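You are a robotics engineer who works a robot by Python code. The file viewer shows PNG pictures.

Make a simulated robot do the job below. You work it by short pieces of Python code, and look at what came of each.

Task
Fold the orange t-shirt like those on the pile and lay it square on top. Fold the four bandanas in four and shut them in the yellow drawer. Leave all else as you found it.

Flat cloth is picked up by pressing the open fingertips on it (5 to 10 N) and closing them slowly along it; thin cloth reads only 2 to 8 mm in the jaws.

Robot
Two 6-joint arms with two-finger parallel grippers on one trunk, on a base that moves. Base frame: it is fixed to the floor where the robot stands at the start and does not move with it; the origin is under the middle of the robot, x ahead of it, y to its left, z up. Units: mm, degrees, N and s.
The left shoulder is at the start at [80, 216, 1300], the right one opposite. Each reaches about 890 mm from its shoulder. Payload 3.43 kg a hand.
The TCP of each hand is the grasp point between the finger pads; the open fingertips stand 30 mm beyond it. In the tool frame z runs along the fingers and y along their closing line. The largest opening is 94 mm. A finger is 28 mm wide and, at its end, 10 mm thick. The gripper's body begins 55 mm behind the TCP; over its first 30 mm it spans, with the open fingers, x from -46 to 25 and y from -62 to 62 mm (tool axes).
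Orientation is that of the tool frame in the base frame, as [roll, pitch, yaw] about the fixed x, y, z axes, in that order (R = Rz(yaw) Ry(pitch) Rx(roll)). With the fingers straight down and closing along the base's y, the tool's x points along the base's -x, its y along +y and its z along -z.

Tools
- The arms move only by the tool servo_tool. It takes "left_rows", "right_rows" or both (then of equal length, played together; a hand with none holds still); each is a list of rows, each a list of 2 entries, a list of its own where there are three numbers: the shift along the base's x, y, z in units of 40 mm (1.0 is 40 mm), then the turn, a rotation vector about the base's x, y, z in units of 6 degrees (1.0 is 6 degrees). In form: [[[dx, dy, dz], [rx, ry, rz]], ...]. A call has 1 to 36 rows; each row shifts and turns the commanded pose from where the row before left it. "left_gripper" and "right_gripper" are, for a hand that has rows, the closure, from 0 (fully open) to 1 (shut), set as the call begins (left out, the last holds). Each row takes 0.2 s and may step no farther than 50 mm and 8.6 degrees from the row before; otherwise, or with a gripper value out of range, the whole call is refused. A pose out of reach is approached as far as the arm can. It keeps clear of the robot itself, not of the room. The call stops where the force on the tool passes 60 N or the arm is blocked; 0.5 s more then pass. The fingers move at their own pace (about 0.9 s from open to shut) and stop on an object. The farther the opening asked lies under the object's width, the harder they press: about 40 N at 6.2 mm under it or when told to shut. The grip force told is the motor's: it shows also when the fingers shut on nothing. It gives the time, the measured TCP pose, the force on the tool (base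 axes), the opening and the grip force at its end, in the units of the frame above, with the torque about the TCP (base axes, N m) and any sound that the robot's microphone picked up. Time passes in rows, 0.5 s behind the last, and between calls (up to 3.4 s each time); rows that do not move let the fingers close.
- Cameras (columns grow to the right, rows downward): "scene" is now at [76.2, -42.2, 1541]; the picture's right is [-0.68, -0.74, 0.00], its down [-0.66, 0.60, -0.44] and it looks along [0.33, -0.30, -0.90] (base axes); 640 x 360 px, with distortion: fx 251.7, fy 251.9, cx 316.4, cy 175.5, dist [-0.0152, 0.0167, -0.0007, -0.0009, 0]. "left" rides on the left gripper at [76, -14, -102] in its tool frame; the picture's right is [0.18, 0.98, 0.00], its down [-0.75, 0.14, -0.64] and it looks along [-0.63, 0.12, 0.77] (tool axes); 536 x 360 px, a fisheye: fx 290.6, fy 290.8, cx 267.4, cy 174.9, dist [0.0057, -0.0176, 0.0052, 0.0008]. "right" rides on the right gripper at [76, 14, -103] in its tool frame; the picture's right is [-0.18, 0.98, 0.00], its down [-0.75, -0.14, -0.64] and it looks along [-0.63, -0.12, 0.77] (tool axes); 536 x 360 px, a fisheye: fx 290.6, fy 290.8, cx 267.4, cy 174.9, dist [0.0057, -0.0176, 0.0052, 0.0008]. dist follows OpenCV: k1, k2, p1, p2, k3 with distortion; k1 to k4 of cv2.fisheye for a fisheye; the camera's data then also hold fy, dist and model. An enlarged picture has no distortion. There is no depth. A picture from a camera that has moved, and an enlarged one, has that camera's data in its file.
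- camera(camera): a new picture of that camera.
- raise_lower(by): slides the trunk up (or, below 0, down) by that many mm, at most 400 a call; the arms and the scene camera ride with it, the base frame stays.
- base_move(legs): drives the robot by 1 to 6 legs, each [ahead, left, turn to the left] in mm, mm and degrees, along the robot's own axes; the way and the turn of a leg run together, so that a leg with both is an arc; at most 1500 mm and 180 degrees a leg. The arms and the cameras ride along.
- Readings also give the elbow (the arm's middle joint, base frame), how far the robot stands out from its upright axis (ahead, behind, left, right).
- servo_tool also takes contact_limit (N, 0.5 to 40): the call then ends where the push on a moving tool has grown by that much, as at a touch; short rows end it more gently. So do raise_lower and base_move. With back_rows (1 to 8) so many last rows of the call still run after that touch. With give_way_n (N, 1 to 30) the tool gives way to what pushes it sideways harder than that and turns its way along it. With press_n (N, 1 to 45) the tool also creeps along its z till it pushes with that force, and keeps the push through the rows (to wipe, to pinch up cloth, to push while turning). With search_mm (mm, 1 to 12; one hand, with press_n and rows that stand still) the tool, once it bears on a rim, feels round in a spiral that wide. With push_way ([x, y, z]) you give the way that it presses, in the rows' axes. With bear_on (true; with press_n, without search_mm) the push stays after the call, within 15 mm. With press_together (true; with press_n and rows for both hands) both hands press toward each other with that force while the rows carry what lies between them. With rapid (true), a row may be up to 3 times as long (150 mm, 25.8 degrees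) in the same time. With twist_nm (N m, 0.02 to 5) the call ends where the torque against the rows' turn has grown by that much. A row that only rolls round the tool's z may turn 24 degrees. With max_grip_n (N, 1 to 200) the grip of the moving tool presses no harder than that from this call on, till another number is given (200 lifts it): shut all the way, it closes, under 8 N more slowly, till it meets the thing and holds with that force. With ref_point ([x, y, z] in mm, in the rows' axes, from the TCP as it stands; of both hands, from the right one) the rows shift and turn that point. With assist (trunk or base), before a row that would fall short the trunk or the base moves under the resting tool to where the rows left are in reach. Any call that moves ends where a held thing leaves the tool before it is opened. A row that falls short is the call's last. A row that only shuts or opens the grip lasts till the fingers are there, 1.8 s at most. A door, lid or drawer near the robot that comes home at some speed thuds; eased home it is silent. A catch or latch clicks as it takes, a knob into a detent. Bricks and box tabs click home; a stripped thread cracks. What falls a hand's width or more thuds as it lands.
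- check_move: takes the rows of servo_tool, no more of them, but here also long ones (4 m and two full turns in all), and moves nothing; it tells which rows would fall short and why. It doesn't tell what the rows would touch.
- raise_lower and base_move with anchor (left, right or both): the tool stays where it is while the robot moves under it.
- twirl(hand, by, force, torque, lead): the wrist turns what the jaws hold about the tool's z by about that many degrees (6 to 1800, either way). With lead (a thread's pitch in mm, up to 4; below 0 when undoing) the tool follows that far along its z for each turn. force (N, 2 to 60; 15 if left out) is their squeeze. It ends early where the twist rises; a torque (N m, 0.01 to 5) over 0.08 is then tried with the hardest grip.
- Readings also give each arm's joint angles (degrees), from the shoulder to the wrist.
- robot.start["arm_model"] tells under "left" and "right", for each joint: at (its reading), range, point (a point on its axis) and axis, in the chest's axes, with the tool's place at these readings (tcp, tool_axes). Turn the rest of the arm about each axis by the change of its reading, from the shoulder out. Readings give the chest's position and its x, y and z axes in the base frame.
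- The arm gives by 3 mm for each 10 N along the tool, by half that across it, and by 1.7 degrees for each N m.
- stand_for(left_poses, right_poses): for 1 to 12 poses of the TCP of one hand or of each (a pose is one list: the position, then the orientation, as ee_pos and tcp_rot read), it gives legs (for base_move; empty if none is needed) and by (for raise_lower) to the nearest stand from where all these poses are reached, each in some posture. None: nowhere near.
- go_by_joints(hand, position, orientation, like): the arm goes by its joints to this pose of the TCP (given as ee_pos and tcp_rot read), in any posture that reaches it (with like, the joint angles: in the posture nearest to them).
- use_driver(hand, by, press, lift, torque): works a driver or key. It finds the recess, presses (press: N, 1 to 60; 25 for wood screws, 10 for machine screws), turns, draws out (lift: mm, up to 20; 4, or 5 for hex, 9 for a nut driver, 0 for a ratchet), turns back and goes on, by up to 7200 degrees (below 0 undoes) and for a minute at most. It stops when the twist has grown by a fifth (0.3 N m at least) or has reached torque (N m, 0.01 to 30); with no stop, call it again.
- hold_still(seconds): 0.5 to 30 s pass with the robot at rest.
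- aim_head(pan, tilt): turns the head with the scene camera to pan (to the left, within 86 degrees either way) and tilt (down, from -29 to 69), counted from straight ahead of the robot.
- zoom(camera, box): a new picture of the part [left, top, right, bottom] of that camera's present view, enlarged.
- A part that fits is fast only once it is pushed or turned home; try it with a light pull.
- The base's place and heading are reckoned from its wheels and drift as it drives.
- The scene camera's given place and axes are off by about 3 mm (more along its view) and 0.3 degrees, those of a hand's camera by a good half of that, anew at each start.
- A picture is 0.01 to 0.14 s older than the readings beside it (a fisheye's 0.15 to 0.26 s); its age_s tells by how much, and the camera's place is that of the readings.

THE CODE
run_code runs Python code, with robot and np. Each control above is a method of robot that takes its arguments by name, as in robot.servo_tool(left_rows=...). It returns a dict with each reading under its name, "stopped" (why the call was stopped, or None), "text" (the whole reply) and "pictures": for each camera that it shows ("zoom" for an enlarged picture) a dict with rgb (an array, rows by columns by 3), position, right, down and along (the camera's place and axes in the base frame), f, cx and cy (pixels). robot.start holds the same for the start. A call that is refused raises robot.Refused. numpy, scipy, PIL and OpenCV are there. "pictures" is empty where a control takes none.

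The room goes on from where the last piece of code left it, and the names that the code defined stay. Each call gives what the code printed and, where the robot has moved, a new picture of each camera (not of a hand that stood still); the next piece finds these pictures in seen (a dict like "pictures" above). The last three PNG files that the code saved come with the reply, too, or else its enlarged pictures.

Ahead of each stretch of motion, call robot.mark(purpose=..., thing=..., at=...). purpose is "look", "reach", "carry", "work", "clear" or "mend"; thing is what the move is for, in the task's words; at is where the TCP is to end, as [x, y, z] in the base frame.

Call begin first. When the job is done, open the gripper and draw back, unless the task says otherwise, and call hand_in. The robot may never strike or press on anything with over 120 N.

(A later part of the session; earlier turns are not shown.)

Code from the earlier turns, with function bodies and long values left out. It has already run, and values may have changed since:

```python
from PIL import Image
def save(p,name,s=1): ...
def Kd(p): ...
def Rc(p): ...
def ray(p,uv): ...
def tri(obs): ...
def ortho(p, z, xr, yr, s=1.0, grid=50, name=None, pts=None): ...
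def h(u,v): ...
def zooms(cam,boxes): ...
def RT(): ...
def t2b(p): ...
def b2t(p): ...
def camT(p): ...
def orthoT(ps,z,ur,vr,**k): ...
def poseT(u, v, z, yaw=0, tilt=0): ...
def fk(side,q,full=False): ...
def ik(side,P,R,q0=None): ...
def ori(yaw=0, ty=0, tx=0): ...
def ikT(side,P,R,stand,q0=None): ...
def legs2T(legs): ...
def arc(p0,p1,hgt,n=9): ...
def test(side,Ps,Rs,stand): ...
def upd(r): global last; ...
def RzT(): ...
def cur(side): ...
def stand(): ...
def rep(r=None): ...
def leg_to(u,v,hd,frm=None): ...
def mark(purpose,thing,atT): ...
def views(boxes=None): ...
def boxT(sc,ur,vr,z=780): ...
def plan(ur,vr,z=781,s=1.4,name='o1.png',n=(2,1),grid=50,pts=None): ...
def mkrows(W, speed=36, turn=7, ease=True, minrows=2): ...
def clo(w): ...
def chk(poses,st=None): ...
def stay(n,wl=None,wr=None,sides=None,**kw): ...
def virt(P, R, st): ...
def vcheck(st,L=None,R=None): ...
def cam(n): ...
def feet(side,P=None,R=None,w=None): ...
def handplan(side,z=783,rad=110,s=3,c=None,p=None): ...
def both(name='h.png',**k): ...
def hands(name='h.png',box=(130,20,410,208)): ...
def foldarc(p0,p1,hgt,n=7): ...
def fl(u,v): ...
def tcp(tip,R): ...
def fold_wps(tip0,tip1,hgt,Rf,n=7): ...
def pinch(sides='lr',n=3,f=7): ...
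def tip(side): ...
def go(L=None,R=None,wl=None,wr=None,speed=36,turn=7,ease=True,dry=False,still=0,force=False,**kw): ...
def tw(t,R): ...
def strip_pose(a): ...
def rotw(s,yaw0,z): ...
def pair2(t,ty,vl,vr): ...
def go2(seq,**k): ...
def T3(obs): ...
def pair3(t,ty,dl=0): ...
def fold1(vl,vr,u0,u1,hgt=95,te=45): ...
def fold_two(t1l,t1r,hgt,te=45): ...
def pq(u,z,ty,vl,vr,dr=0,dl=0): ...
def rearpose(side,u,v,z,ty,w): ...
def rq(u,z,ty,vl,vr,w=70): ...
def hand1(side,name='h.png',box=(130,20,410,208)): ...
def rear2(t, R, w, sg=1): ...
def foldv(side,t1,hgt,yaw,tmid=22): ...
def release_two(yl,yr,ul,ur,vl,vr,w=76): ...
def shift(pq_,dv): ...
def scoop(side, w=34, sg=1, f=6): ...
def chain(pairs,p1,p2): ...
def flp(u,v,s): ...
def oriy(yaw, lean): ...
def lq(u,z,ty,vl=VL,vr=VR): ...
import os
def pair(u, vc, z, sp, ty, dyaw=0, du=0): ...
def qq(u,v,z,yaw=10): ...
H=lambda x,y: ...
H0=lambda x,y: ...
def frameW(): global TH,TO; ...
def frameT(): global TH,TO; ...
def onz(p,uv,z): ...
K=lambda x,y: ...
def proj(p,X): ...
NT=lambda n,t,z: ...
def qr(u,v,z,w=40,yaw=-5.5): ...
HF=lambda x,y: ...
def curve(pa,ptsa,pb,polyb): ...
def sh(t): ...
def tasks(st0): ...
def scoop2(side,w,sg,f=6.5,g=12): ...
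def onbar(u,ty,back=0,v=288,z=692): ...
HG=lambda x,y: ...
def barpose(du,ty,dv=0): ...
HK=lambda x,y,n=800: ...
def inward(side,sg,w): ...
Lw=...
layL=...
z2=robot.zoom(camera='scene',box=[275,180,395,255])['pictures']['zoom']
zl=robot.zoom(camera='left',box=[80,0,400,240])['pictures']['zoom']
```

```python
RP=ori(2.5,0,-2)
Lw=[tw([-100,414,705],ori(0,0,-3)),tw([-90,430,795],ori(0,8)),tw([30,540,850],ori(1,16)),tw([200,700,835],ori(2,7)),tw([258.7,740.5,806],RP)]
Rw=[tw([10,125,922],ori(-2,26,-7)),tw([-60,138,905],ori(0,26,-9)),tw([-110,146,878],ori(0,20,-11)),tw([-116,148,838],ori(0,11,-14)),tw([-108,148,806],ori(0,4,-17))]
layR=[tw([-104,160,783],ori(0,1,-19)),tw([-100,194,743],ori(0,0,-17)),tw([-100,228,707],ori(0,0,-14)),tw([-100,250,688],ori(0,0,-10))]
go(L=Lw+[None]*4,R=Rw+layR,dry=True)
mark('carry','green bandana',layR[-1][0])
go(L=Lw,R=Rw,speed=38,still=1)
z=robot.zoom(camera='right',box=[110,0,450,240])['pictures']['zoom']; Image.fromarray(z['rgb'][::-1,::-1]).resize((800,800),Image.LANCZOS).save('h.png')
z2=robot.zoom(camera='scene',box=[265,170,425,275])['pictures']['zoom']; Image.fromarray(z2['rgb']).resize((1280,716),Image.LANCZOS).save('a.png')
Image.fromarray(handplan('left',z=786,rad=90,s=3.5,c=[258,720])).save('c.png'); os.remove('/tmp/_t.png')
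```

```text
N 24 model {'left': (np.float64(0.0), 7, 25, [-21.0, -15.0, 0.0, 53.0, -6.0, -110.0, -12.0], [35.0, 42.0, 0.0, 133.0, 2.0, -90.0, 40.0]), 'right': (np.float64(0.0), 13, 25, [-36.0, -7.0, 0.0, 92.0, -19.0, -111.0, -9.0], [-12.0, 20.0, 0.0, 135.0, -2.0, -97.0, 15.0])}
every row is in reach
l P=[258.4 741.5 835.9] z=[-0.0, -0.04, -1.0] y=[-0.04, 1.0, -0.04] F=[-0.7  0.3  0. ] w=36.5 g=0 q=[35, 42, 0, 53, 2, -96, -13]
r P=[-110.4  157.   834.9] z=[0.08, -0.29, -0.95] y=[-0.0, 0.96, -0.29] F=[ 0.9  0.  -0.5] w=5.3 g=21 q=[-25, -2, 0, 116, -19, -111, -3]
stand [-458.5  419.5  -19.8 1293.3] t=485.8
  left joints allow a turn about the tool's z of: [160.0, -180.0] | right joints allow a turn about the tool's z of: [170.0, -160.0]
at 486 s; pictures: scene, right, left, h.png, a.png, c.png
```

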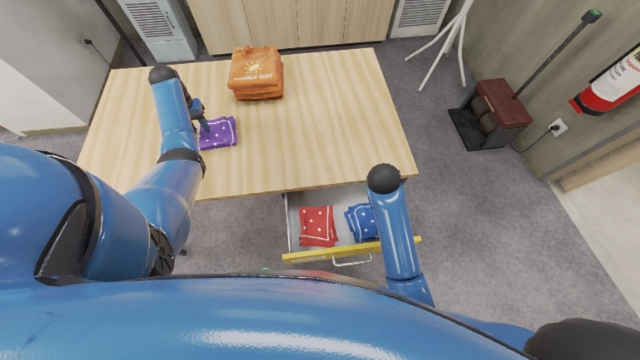

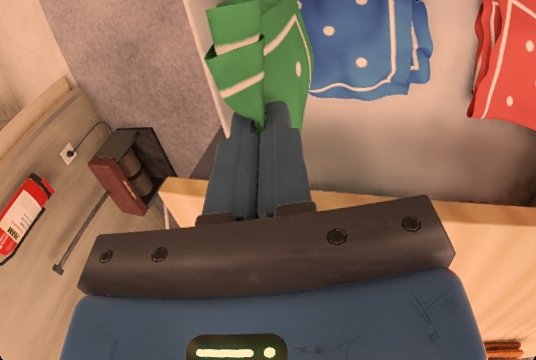

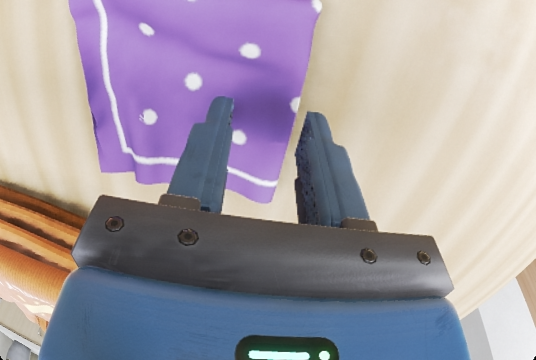

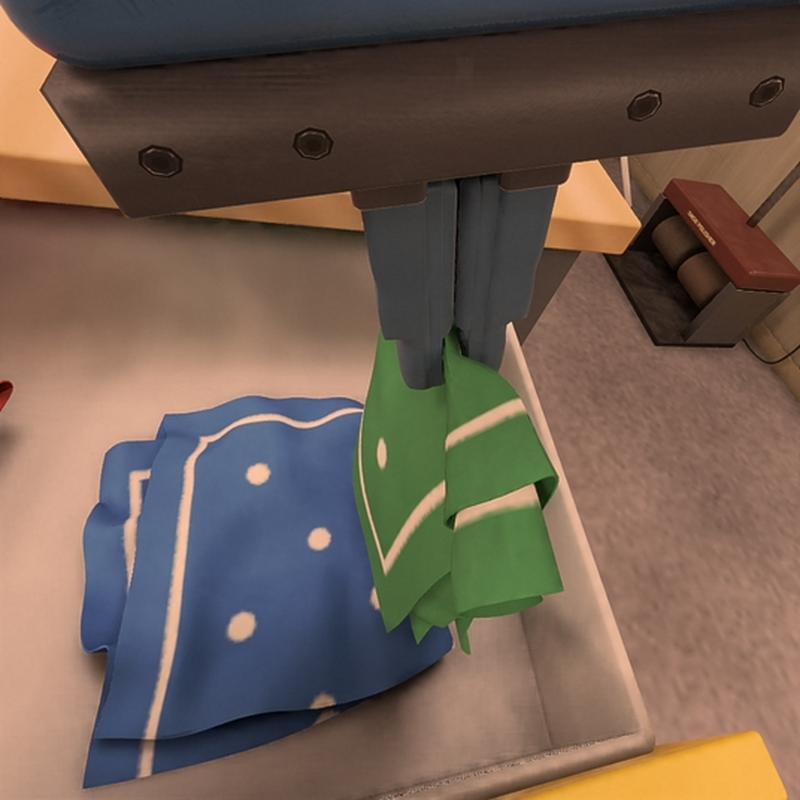

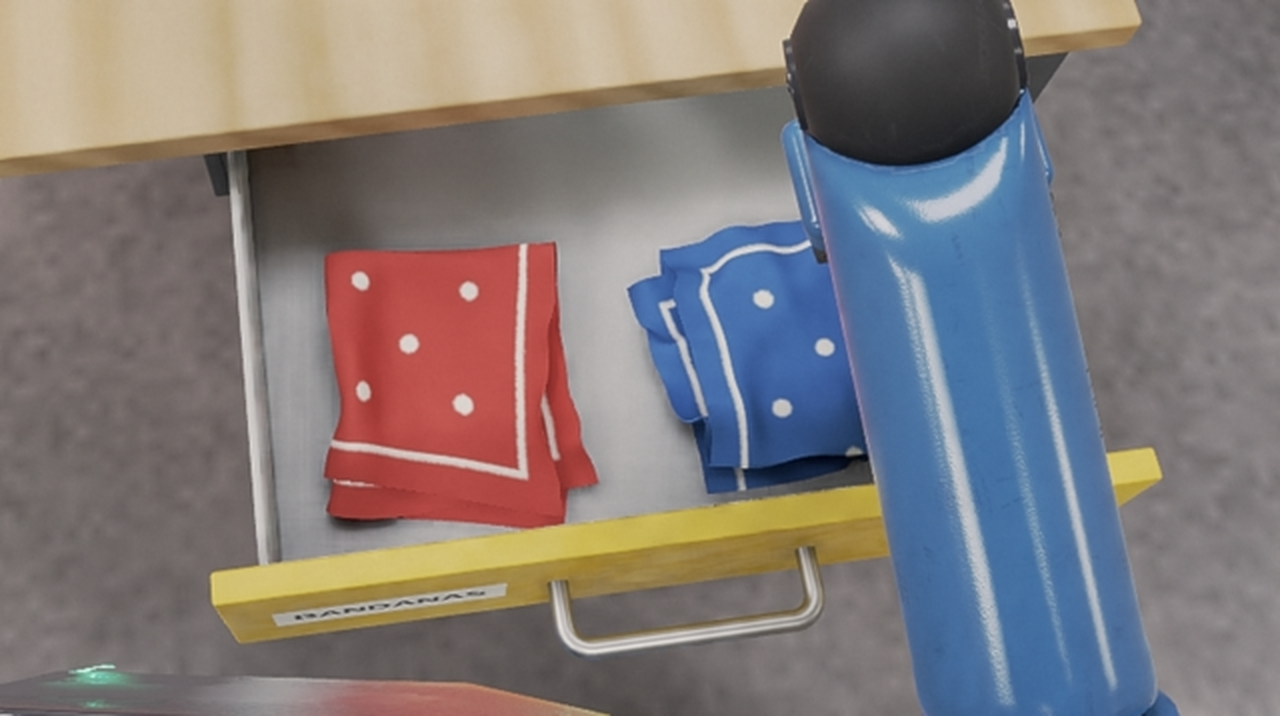

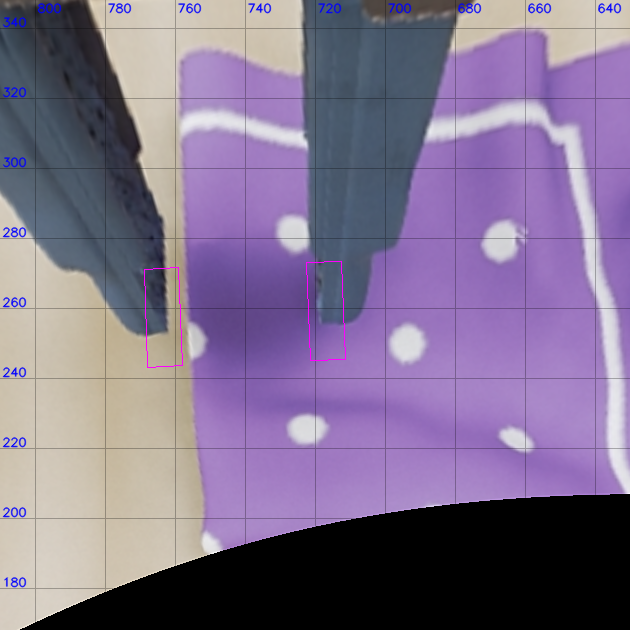

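```python
layR=[tw([-104,170,788],ori(0,1,-19)),tw([-100,202,746],ori(0,0,-17)),tw([-100,233,709],ori(0,0,-14)),tw([-100,252,689],ori(0,0,-10))]
Lw=[None,None,tw([258.7,740.5,797],RP),tw([258.7,740.5,785],RP)]
go(L=Lw,R=layR,wl=44,speed=18,still=1)
z=robot.zoom(camera='right',box=[50,0,420,240])['pictures']['zoom']; Image.fromarray(z['rgb'][::-1,::-1]).resize((900,900),Image.LANCZOS).save('h.png')
z2=robot.zoom(camera='scene',box=[295,180,415,255])['pictures']['zoom']; Image.fromarray(z2['rgb']).resize((1280,716),Image.LANCZOS).save('a.png')
hand1('left','c.png',(130,20,410,208))
```

```text
l P=[259.3 741.5 814.8] z=[-0.0, -0.03, -1.0] y=[-0.05, 1.0, -0.03] F=[-0.5 -0.8  0.2] w=44.5 g=0 q=[35, 42, 0, 49, 2, -92, -12]
r P=[-99.6 257.  718.6] z=[-0.01, -0.17, -0.99] y=[0.01, 0.99, -0.17] F=[0.3 0.1 0.1] w=5.3 g=20 q=[-36, 2, 0, 92, -9, -97, 15]
stand [-458.6  419.5  -19.8 1293.3] t=488.5
  left joints allow a turn about the tool's z of: [160.0, -180.0] | right joints allow a turn about the tool's z of: [150.0, -180.0]
at 489 s; pictures: scene, right, left, h.png, a.png, c.png
```

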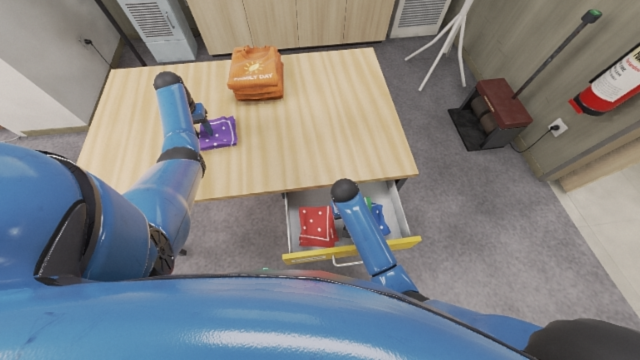

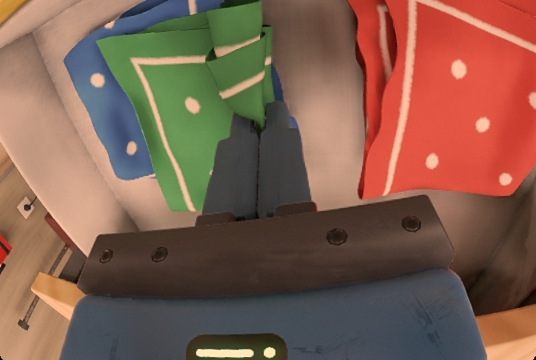

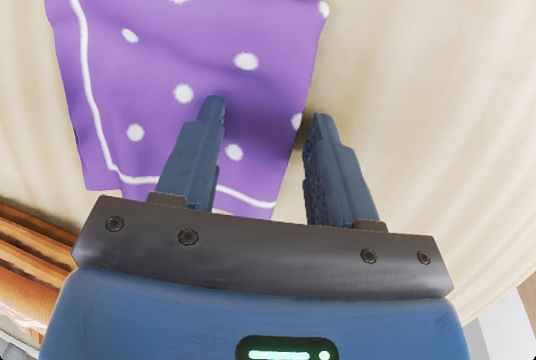

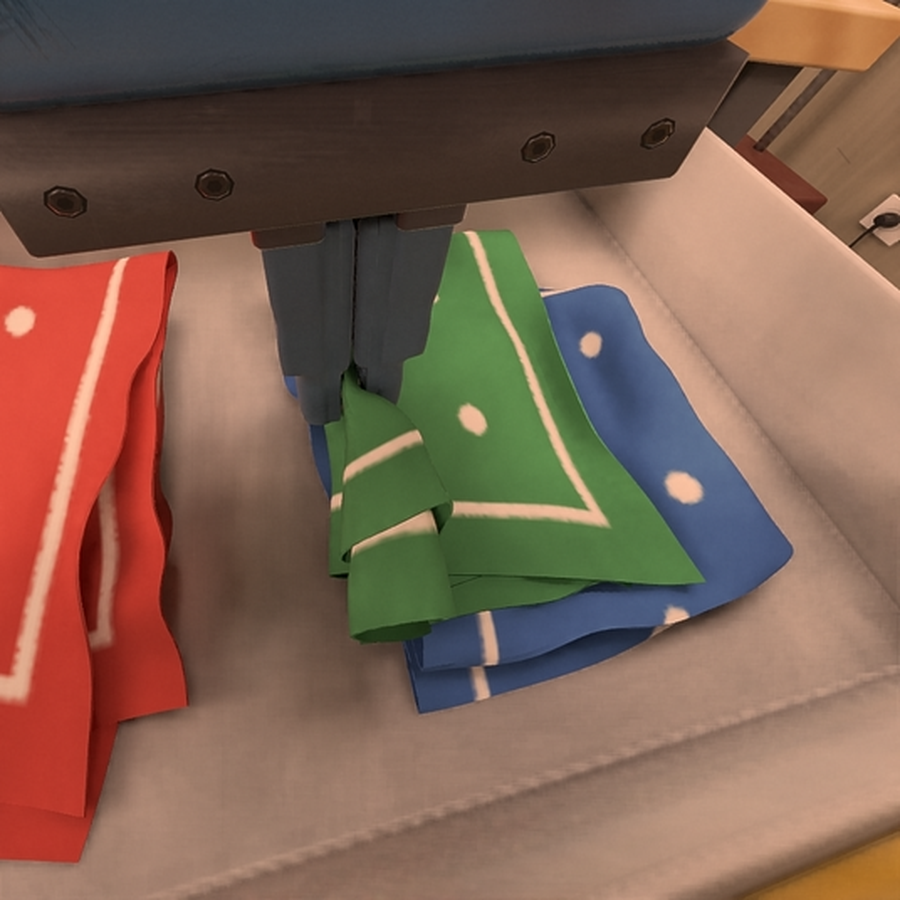

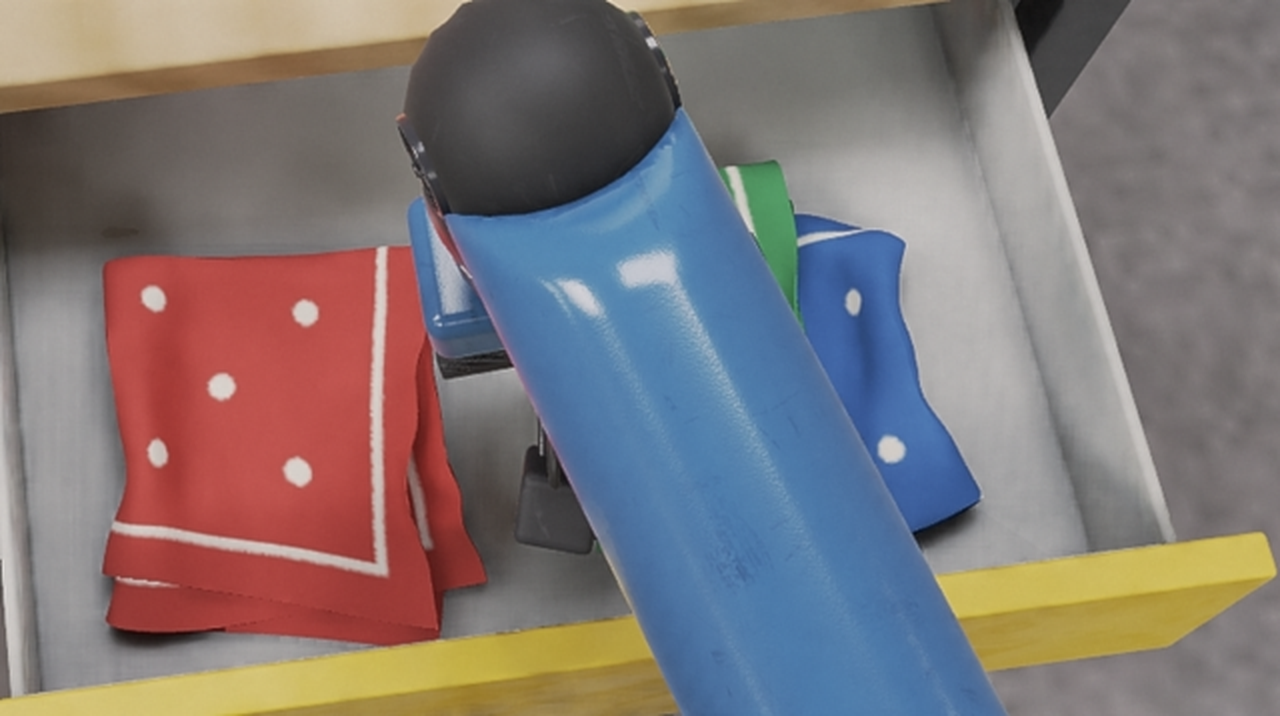

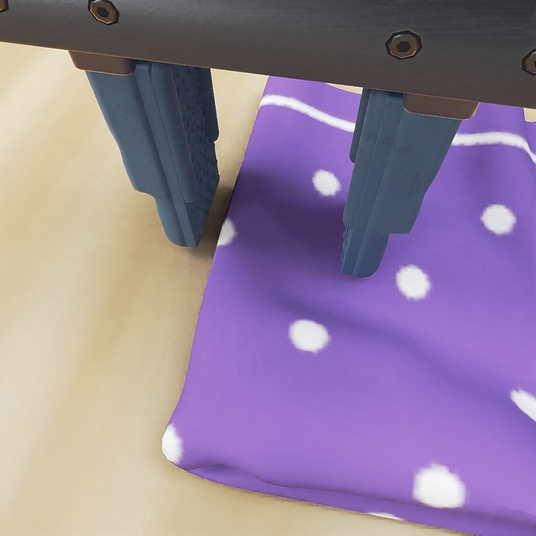

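```python
mark('clear','green bandana',[-100,278,800])
go(R=[rear2([-100,250,683],ori(0,0,-3),54,-1)],wr=54,speed=10,ease=False,still=2,max_grip_n=200)
mark('reach','purple bandana',[259,722,811])
scoop2('left',44.5,1)
z=robot.zoom(camera='right',box=[60,0,400,240])['pictures']['zoom']; Image.fromarray(z['rgb'][::-1,::-1]).resize((900,900),Image.LANCZOS).save('h.png')
hand1('left','c.png',(130,20,410,208)); print(tip('left'))
```

```text
l P=[259.2 741.5 814.8] z=[-0.0, -0.03, -1.0] y=[-0.05, 1.0, -0.03] F=[-0.4 -0.7  0.2] w=44.5 g=0 q=[35, 42, 0, 49, 2, -92, -12]
r P=[-100.5  278.8  711. ] z=[0.0, -0.06, -1.0] y=[-0.0, 1.0, -0.06] F=[ 0.8 -1.4 -0.8] w=54.4 g=0 q=[-36, 2, 0, 92, -3, -94, 16]
stand [-458.6  419.6  -19.8 1293.3] t=489.6
  right joints allow a turn about the tool's z of: [150.0, -180.0]
l P=[259.4 741.6 810.5] z=[0.0, -0.03, -1.0] y=[-0.05, 1.0, -0.03] F=[0.4 0.1 4.8] w=44.5 g=0 q=[35, 42, 0, 48, 2, -90, -12]
r P=[-100.9  278.5  711.2] z=[0.0, -0.06, -1.0] y=[-0.0, 1.0, -0.06] F=[ 0.9 -1.4 -0.8] w=54.4 g=0 q=[-36, 2, 0, 92, -3, -94, 16]
stand [-459.2  419.2  -19.8 1293.4] t=490.4
  left joints allow a turn about the tool's z of: [160.0, -180.0]
l P=[261.2 721.8 811. ] z=[0.01, -0.03, -1.0] y=[-0.05, 1.0, -0.03] F=[ 0.7 -1.7  8. ] w=5.4 g=13 q=[33, 42, 0, 49, 2, -91, -11]
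r P=[-100.9  278.6  711.3] z=[0.0, -0.06, -1.0] y=[-0.0, 1.0, -0.06] F=[ 0.9 -1.4 -0.8] w=54.4 g=0 q=[-36, 2, 0, 92, -3, -94, 16]
stand [-459.7  419.2  -19.8 1293.3] t=493.6
  left joints allow a turn about the tool's z of: [160.0, -180.0]
[261.3 720.8 781. ]
at 494 s; pictures: scene, right, left, h.png, c.png
```

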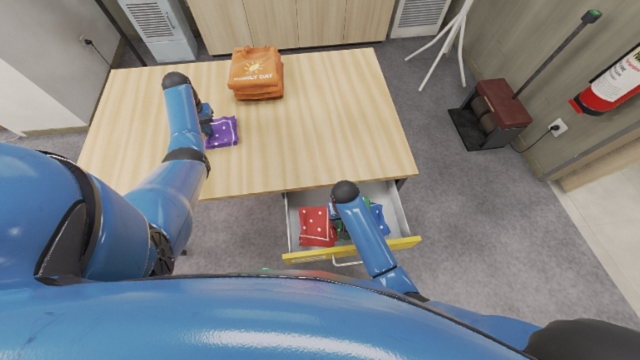

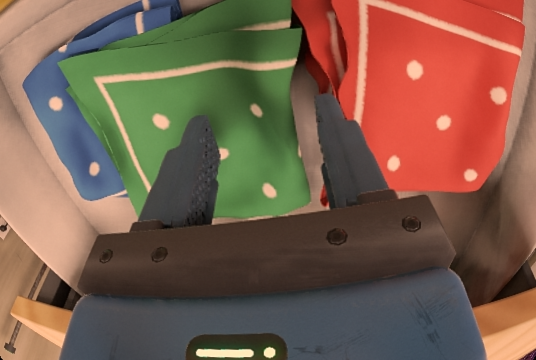

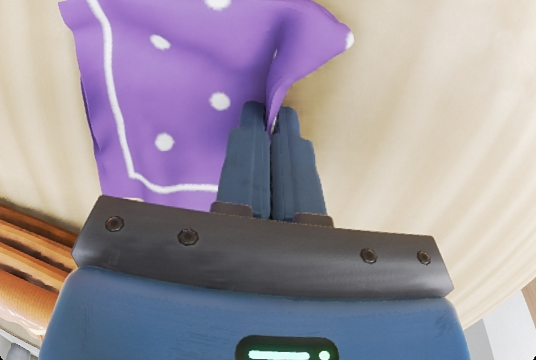

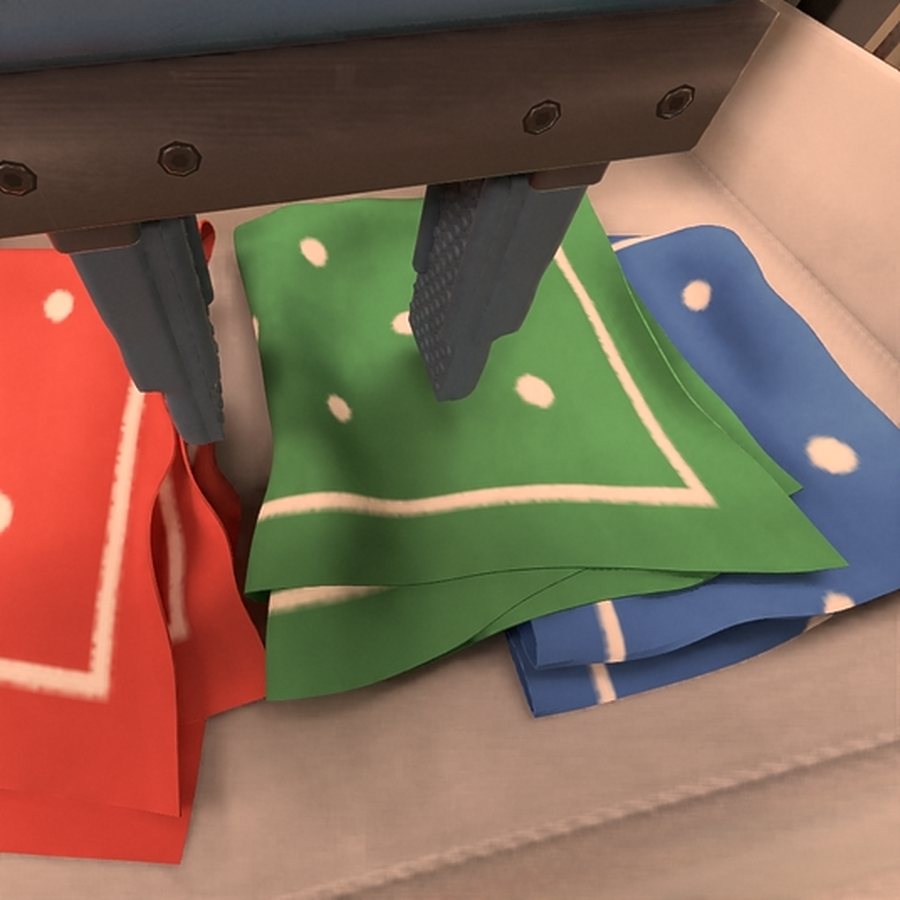

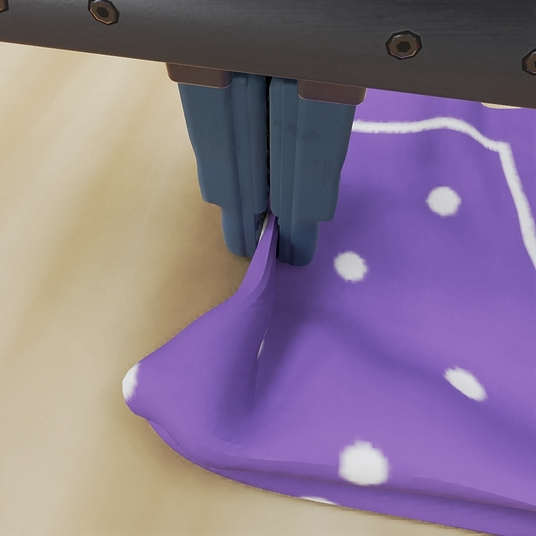

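```python
stay(1,wl=0,max_grip_n=25)
Lw=[tw([261,719,800],ori(2.5,3,-2)),tw([256,712,850],ori(2,10,0)),tw([235,690,918],ori(1,20,0)),tw([110,560,925],ori(0,27,3)),tw([10,460,922],ori(0,30,6))]
Rw=[tw([-100,278,705],ori(0,0,-3)),tw([-100,272,770],ori(0,4,-2)),tw([-100,200,815],ori(0,12)),tw([-95,80,830],ori(0,16)),tw([-90,-10,830],ori(0,18))]
Lw2=[tw([-60,425,902],ori(0,30,8)),tw([-110,408,874],ori(0,23,10)),tw([-116,403,834],ori(0,12,14)),tw([-108,402,803],ori(0,5,17))]
layL=[tw([-104,390,778],ori(0,1,19)),tw([-100,360,740],ori(0,0,17)),tw([-100,328,705],ori(0,0,14)),tw([-100,310,686],ori(0,0,10))]
go(L=Lw+Lw2+layL,R=Rw+[None]*8,dry=True)
```

```text
l P=[261.1 722.1 811. ] z=[0.01, -0.03, -1.0] y=[-0.05, 1.0, -0.03] F=[-0.7  0.1  8.1] w=4.6 g=21 q=[33, 42, 0, 49, 2, -91, -11]
r P=[-101.1  278.6  711.4] z=[0.0, -0.06, -1.0] y=[-0.0, 1.0, -0.06] F=[ 0.9 -1.4 -0.8] w=54.4 g=0 q=[-36, 2, 0, 92, -3, -94, 16]
stand [-460.1  419.2  -19.8 1293.3] t=494.1
  left joints allow a turn about the tool's z of: [160.0, -180.0]
N 26 model {'left': (np.float64(37.2), 21, 27, [-43.0, -13.0, 0.0, 49.0, -32.0, -115.0, -11.0], [33.0, 42.0, 0.0, 140.0, 4.0, -91.0, 56.0]), 'right': (np.float64(0.0), 6, 27, [-36.0, -4.0, 0.0, 91.0, -3.0, -107.0, -30.0], [14.0, 4.0, 0.0, 123.0, 10.0, -94.0, 15.0])}
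left hand would fall short: row 18, 19, 20, 21 (row 18: joint 5 at its end (1 is at the shoulder); short by 35.0 mm and 4.0 degrees; no clear posture reaches the last pose from here; it does with the base 0.0 mm ahead and -100.0 to the left; with assist the robot looks for a place from which the rows are in reach)
at 494 s; pictures: scene
```

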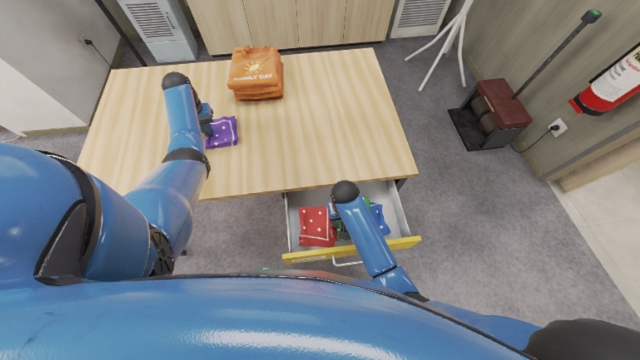

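```python
Lw=[tw([261,719,800],ori(2.5,3,-2)),tw([256,712,850],ori(2,10,-3)),tw([235,690,918],ori(1,20,-4)),tw([110,530,925],ori(0,27,-6)),tw([10,400,922],ori(0,28,-8))]
Lw2=[tw([-60,345,904],ori(0,28,-10)),tw([-110,320,876],ori(0,21,-12)),tw([-116,314,836],ori(0,11,-15)),tw([-108,314,806],ori(0,4,-18))]
layL=[tw([-104,324,782],ori(0,1,-19)),tw([-100,354,742],ori(0,0,-17)),tw([-100,383,706],ori(0,0,-14)),tw([-100,402,686],ori(0,0,-10))]
go(L=Lw+Lw2+layL,R=Rw+[None]*8,dry=True)
mark('carry','purple bandana',layL[-1][0])
go(L=Lw[:3],R=Rw[:3],speed=24,still=0)
zl=robot.zoom(camera='left',box=[150,0,400,220])['pictures']['zoom']; Image.fromarray(zl['rgb'][::-1,::-1]).save('h.png')
z2=robot.zoom(camera='scene',box=[150,80,290,170])['pictures']['zoom']; Image.fromarray(z2['rgb']).save('a.png')
```

```text
N 28 model {'left': (np.float64(0.0), 13, 29, [-43.0, -15.0, 0.0, 49.0, -18.0, -108.0, -11.0], [34.0, 42.0, 0.0, 138.0, 13.0, -88.0, 58.0]), 'right': (np.float64(0.0), 17, 29, [-36.0, -4.0, 0.0, 91.0, -3.0, -107.0, -30.0], [14.0, 4.0, 0.0, 123.0, 10.0, -94.0, 15.0])}
every row is in reach
l P=[223.7 691.4 940.2] z=[0.33, -0.07, -0.94] y=[-0.02, 1.0, -0.08] F=[ 2.2 -1.2 -1.4] w=4.5 g=23 q=[33, 26, 0, 98, 8, -106, -8]
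r P=[-105.4  200.   843.9] z=[0.21, 0.01, -0.98] y=[-0.0, 1.0, 0.01] F=[0.1 2.1 0.7] w=54.4 g=0 q=[-22, -4, 0, 122, 0, -106, 2]
stand [-458.5  419.5  -19.8 1293.2] t=496.4
  left joints allow a turn about the tool's z of: [160.0, -180.0] | right joints allow a turn about the tool's z of: [170.0, -170.0]
at 497 s; pictures: scene, right, left, h.png, a.png
```

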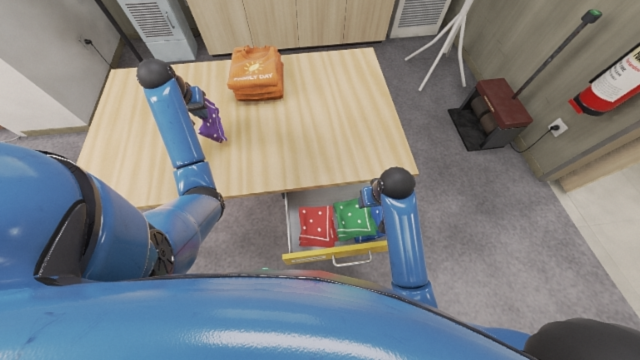

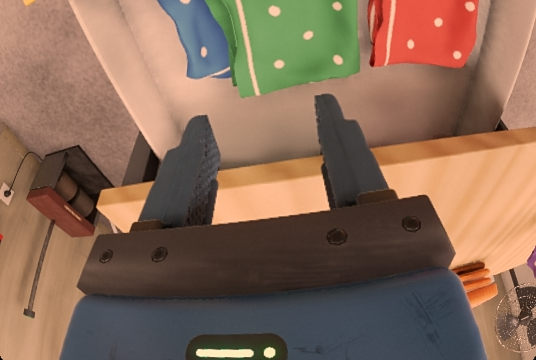

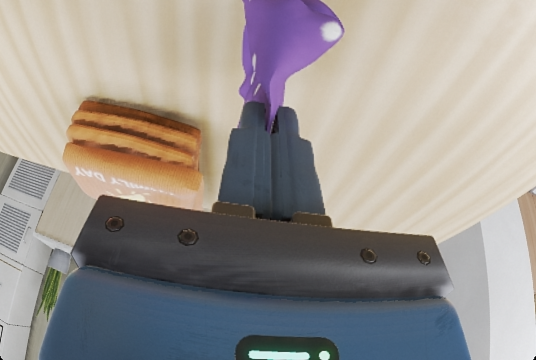

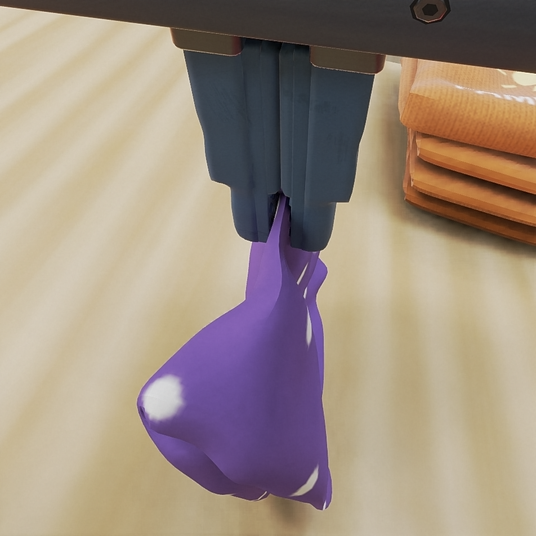

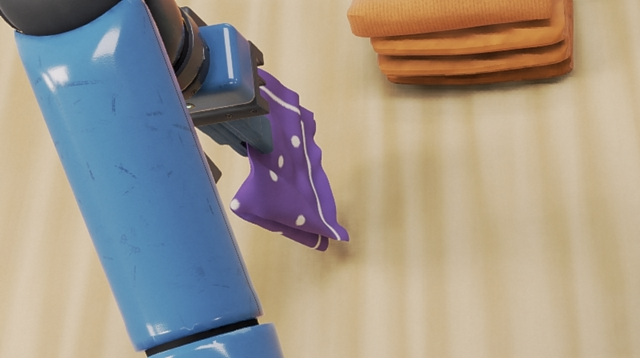

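```python
go(L=Lw[3:]+Lw2,R=Rw[3:]+[None]*4,speed=36,still=1)
zl=robot.zoom(camera='left',box=[100,0,440,240])['pictures']['zoom']; Image.fromarray(zl['rgb'][::-1,::-1]).resize((800,800),Image.LANCZOS).save('h.png')
z2=robot.zoom(camera='scene',box=[265,170,425,275])['pictures']['zoom']; Image.fromarray(z2['rgb']).resize((1280,716),Image.LANCZOS).save('a.png')
```

```text
l P=[-109.8  323.1  835.2] z=[0.07, -0.31, -0.95] y=[0.0, 0.95, -0.31] F=[-1.5 -0.7 -0.9] w=4.5 g=23 q=[-29, -10, 0, 124, 9, -98, 52]
r P=[-99.  -10.1 858.8] z=[0.3, -0.0, -0.95] y=[0.0, 1.0, -0.0] F=[ 0.6  1.  -1.3] w=54.4 g=0 q=[14, 4, 0, 115, 10, -104, -30]
stand [-458.4  419.4  -19.8 1293.3] t=501.7
  left joints allow a turn about the tool's z of: [220.0, -120.0] | right joints allow a turn about the tool's z of: [200.0, -140.0]
at 502 s; pictures: scene, right, left, h.png, a.png
```

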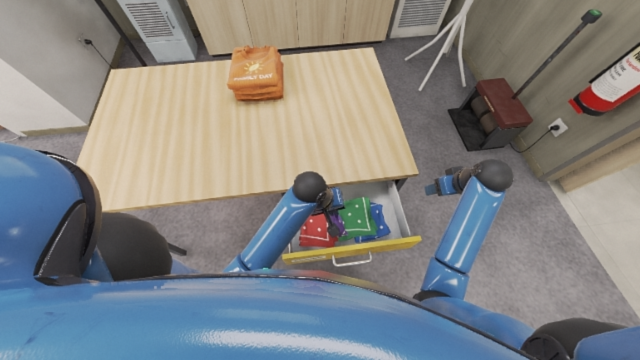

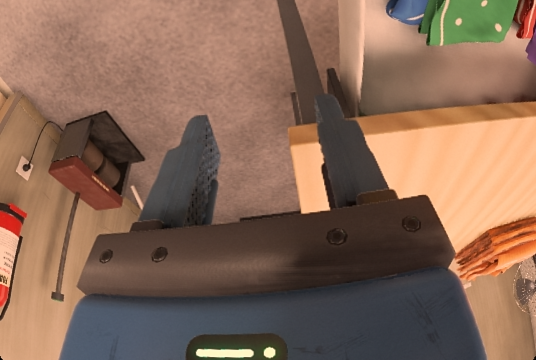

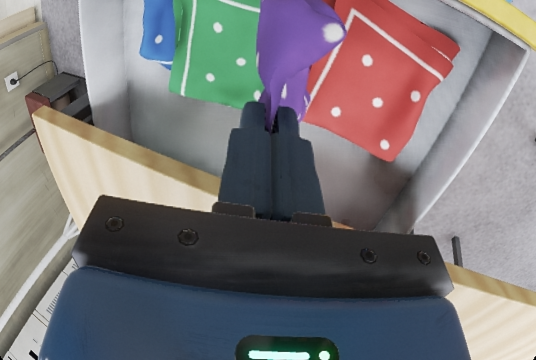

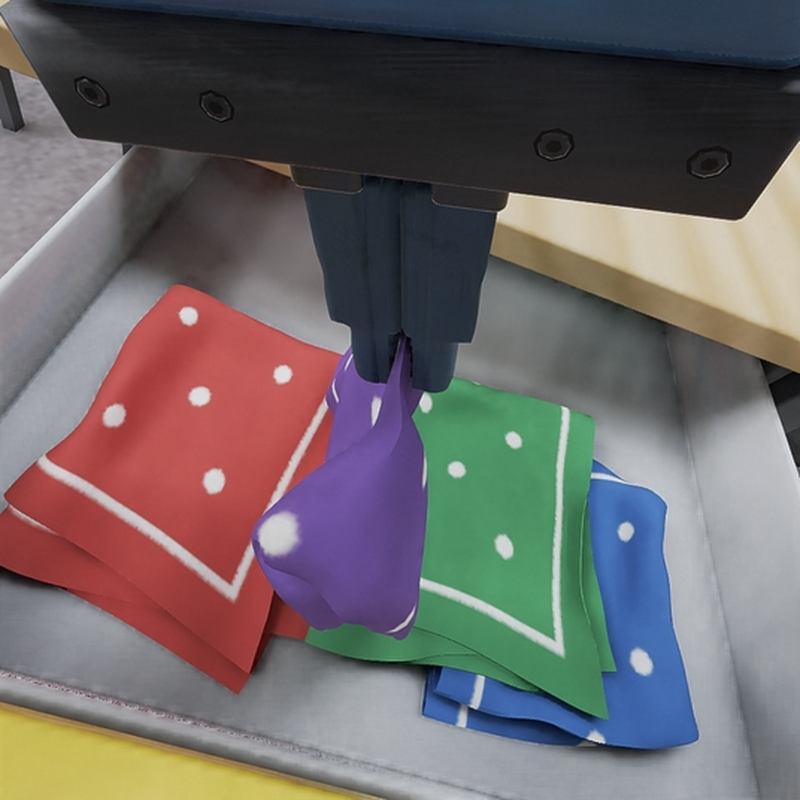

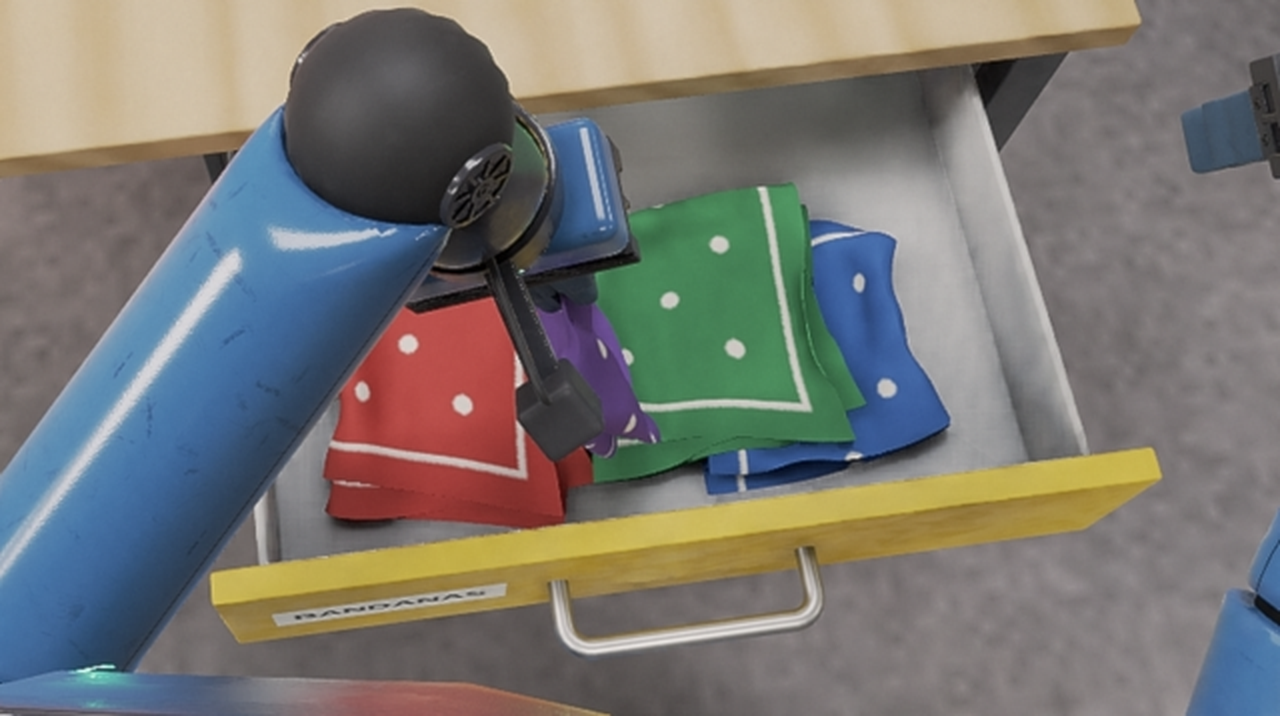

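```python
layL=[tw([-106,333,786],ori(0,1,-19)),tw([-104,360,745],ori(0,0,-17)),tw([-104,386,708],ori(0,0,-14)),tw([-104,403,686],ori(0,0,-10))]
go(L=layL,speed=18,still=1)
zl=robot.zoom(camera='left',box=[50,0,420,240])['pictures']['zoom']; Image.fromarray(zl['rgb'][::-1,::-1]).resize((900,900),Image.LANCZOS).save('h.png')
z2=robot.zoom(camera='scene',box=[275,180,395,255])['pictures']['zoom']; Image.fromarray(z2['rgb']).resize((1280,716),Image.LANCZOS).save('a.png')
```

```text
l P=[-104.1  408.2  715.2] z=[0.0, -0.17, -0.98] y=[-0.0, 0.98, -0.17] F=[ 0.1 -2.6 -1.5] w=4.5 g=23 q=[-16, -16, 0, 110, 8, -87, 36]
r P=[-99.3 -10.1 858.9] z=[0.3, -0.0, -0.95] y=[0.0, 1.0, -0.0] F=[ 0.6  1.  -1.2] w=54.4 g=0 q=[14, 4, 0, 115, 10, -104, -30]
stand [-458.7  419.4  -19.8 1293.3] t=504.4
  left joints allow a turn about the tool's z of: [200.0, -130.0]
at 504 s; pictures: scene, left, h.png, a.png
```

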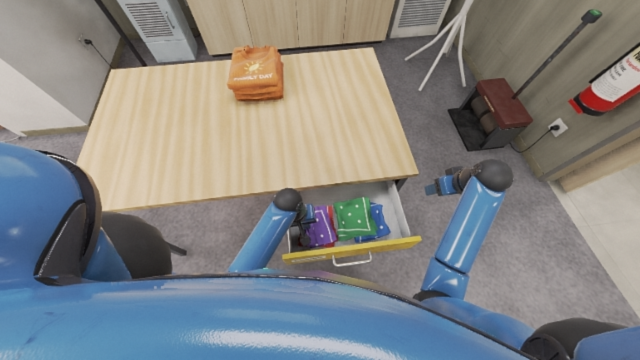

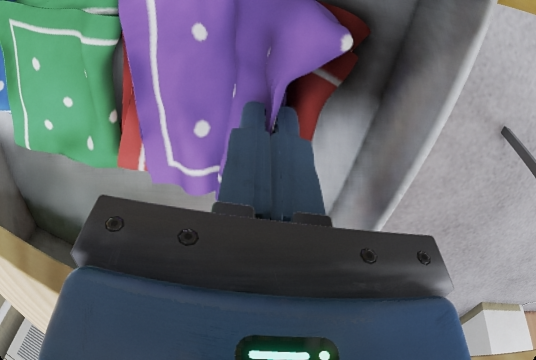

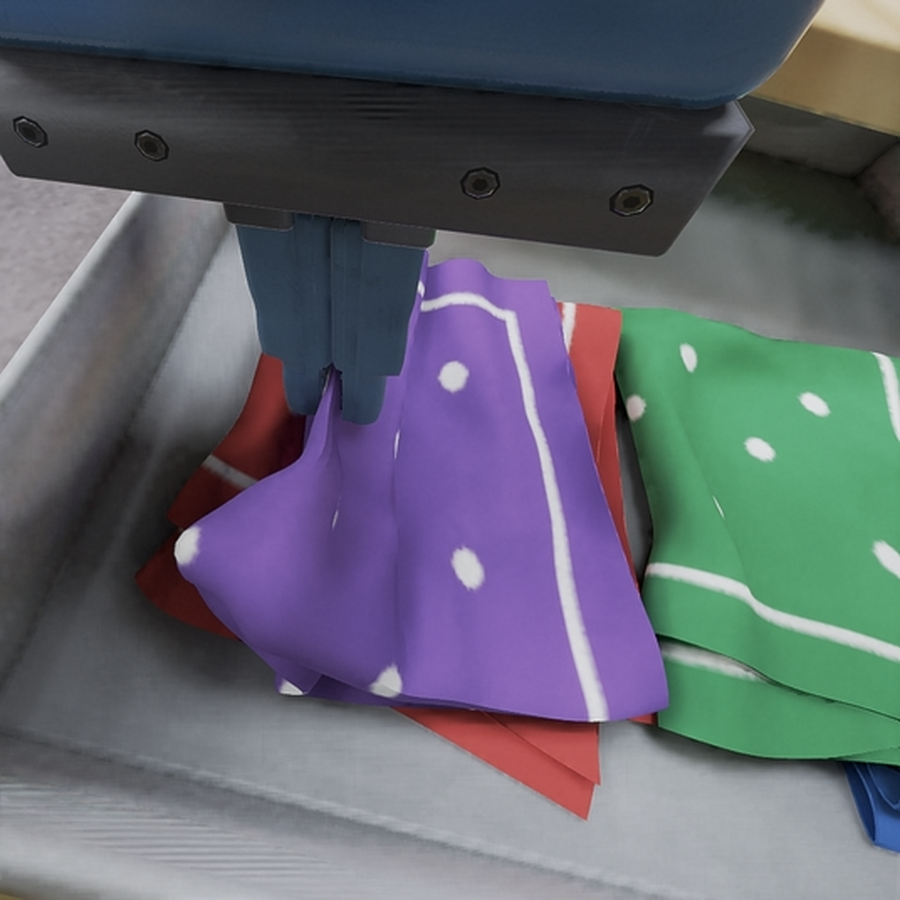

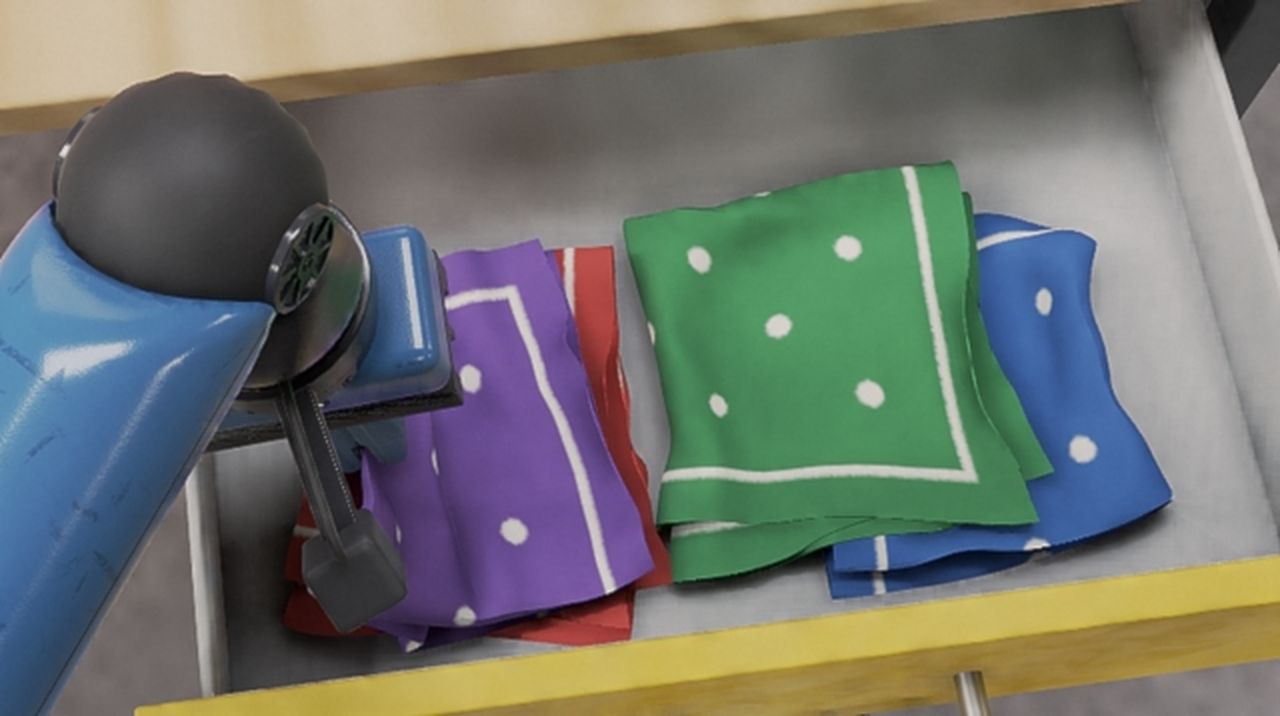

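```python
print(tip('left') if True else None)
r=robot.zoom(camera='scene', box=[265,170,425,275])
r=robot.zoom(camera='left', box=[50,0,420,240])
```

```text
[-103.9  403.   685.7]
at 504 s; pictures: 1191_zoom.png, 1192_zoom.png
```

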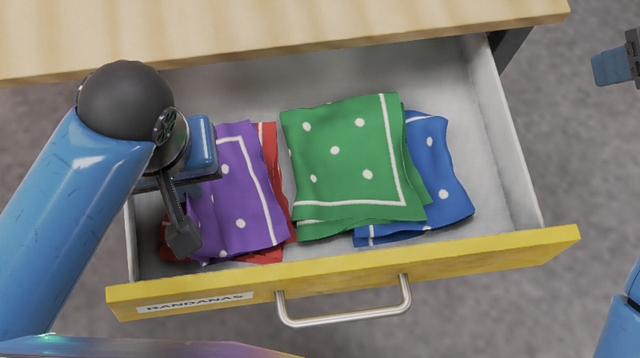

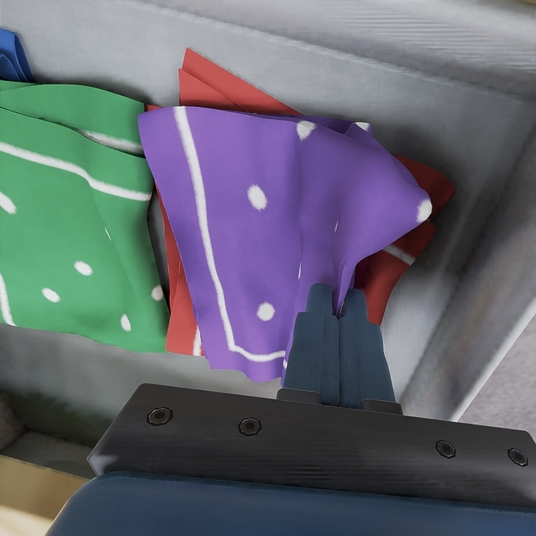

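```python
mark('clear','purple bandana',[-104,420,712])
r=go(L=[rear2([-104,404,682],ori(0,0,-3),30,-1)],wl=30,speed=9,ease=False,still=2,max_grip_n=200)
r=robot.zoom(camera='scene', box=[265,170,425,275])
r=robot.zoom(camera='left', box=[50,0,420,240])
```

```text
l P=[-104.2  420.9  711.2] z=[-0.01, -0.05, -1.0] y=[-0.0, 1.0, -0.05] F=[ 1.9 -0.5 -0.1] w=30.4 g=0 q=[-19, -14, 0, 108, 2, -92, 39]
r P=[-99.3 -10.1 858.9] z=[0.3, -0.0, -0.95] y=[0.0, 1.0, -0.0] F=[ 0.6  1.  -1.2] w=54.4 g=0 q=[14, 4, 0, 115, 10, -104, -30]
stand [-458.7  419.5  -19.8 1293.3] t=505.3
  left joints allow a turn about the tool's z of: [210.0, -130.0]
at 505 s; pictures: scene, left, 1195_zoom.png, 1196_zoom.png
```

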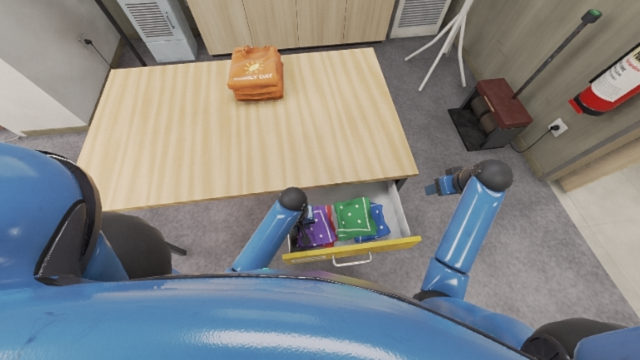

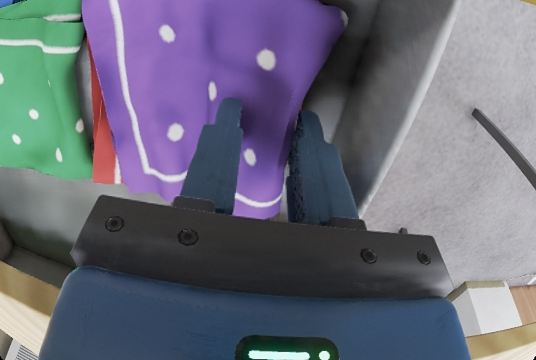

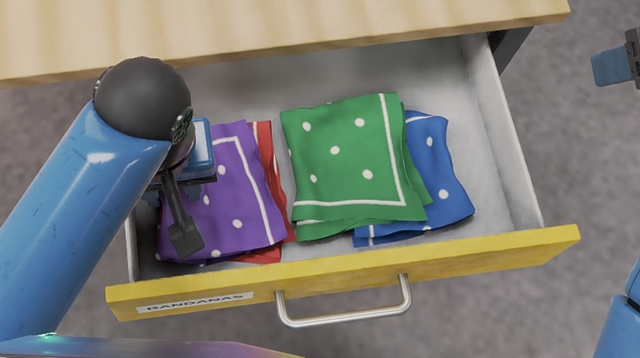

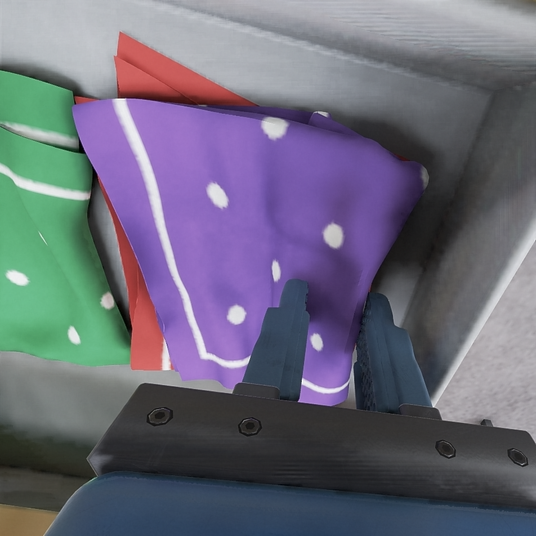

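```python
mark('clear','purple bandana',[-175,375,852])
r=go(L=[tw([-104,419,720],ori(0,0,-3)),tw([-112,412,778],ori(-6,1,-1)),tw([-140,395,808],ori(-34,6)),tw([-175,375,822],ori(-66,10))],speed=30,still=1)
r=robot.zoom(camera='scene', box=[265,170,425,275])
```

```text
l P=[-179.5  374.6  852. ] z=[0.17, -0.0, -0.99] y=[0.9, 0.4, 0.15] F=[ 0.5 -0.2 -2.1] w=30.4 g=0 q=[-46, -15, 0, 134, -10, -114, -4]
r P=[-99.3 -10.1 858.9] z=[0.3, -0.0, -0.95] y=[0.0, 1.0, -0.0] F=[ 0.4  1.  -1.3] w=54.4 g=0 q=[14, 4, 0, 115, 10, -104, -30]
stand [-458.7  419.5  -19.8 1293.3] t=508.5
  left joints allow a turn about the tool's z of: [160.0, -170.0]
at 509 s; pictures: scene, left, 1200_zoom.png
```

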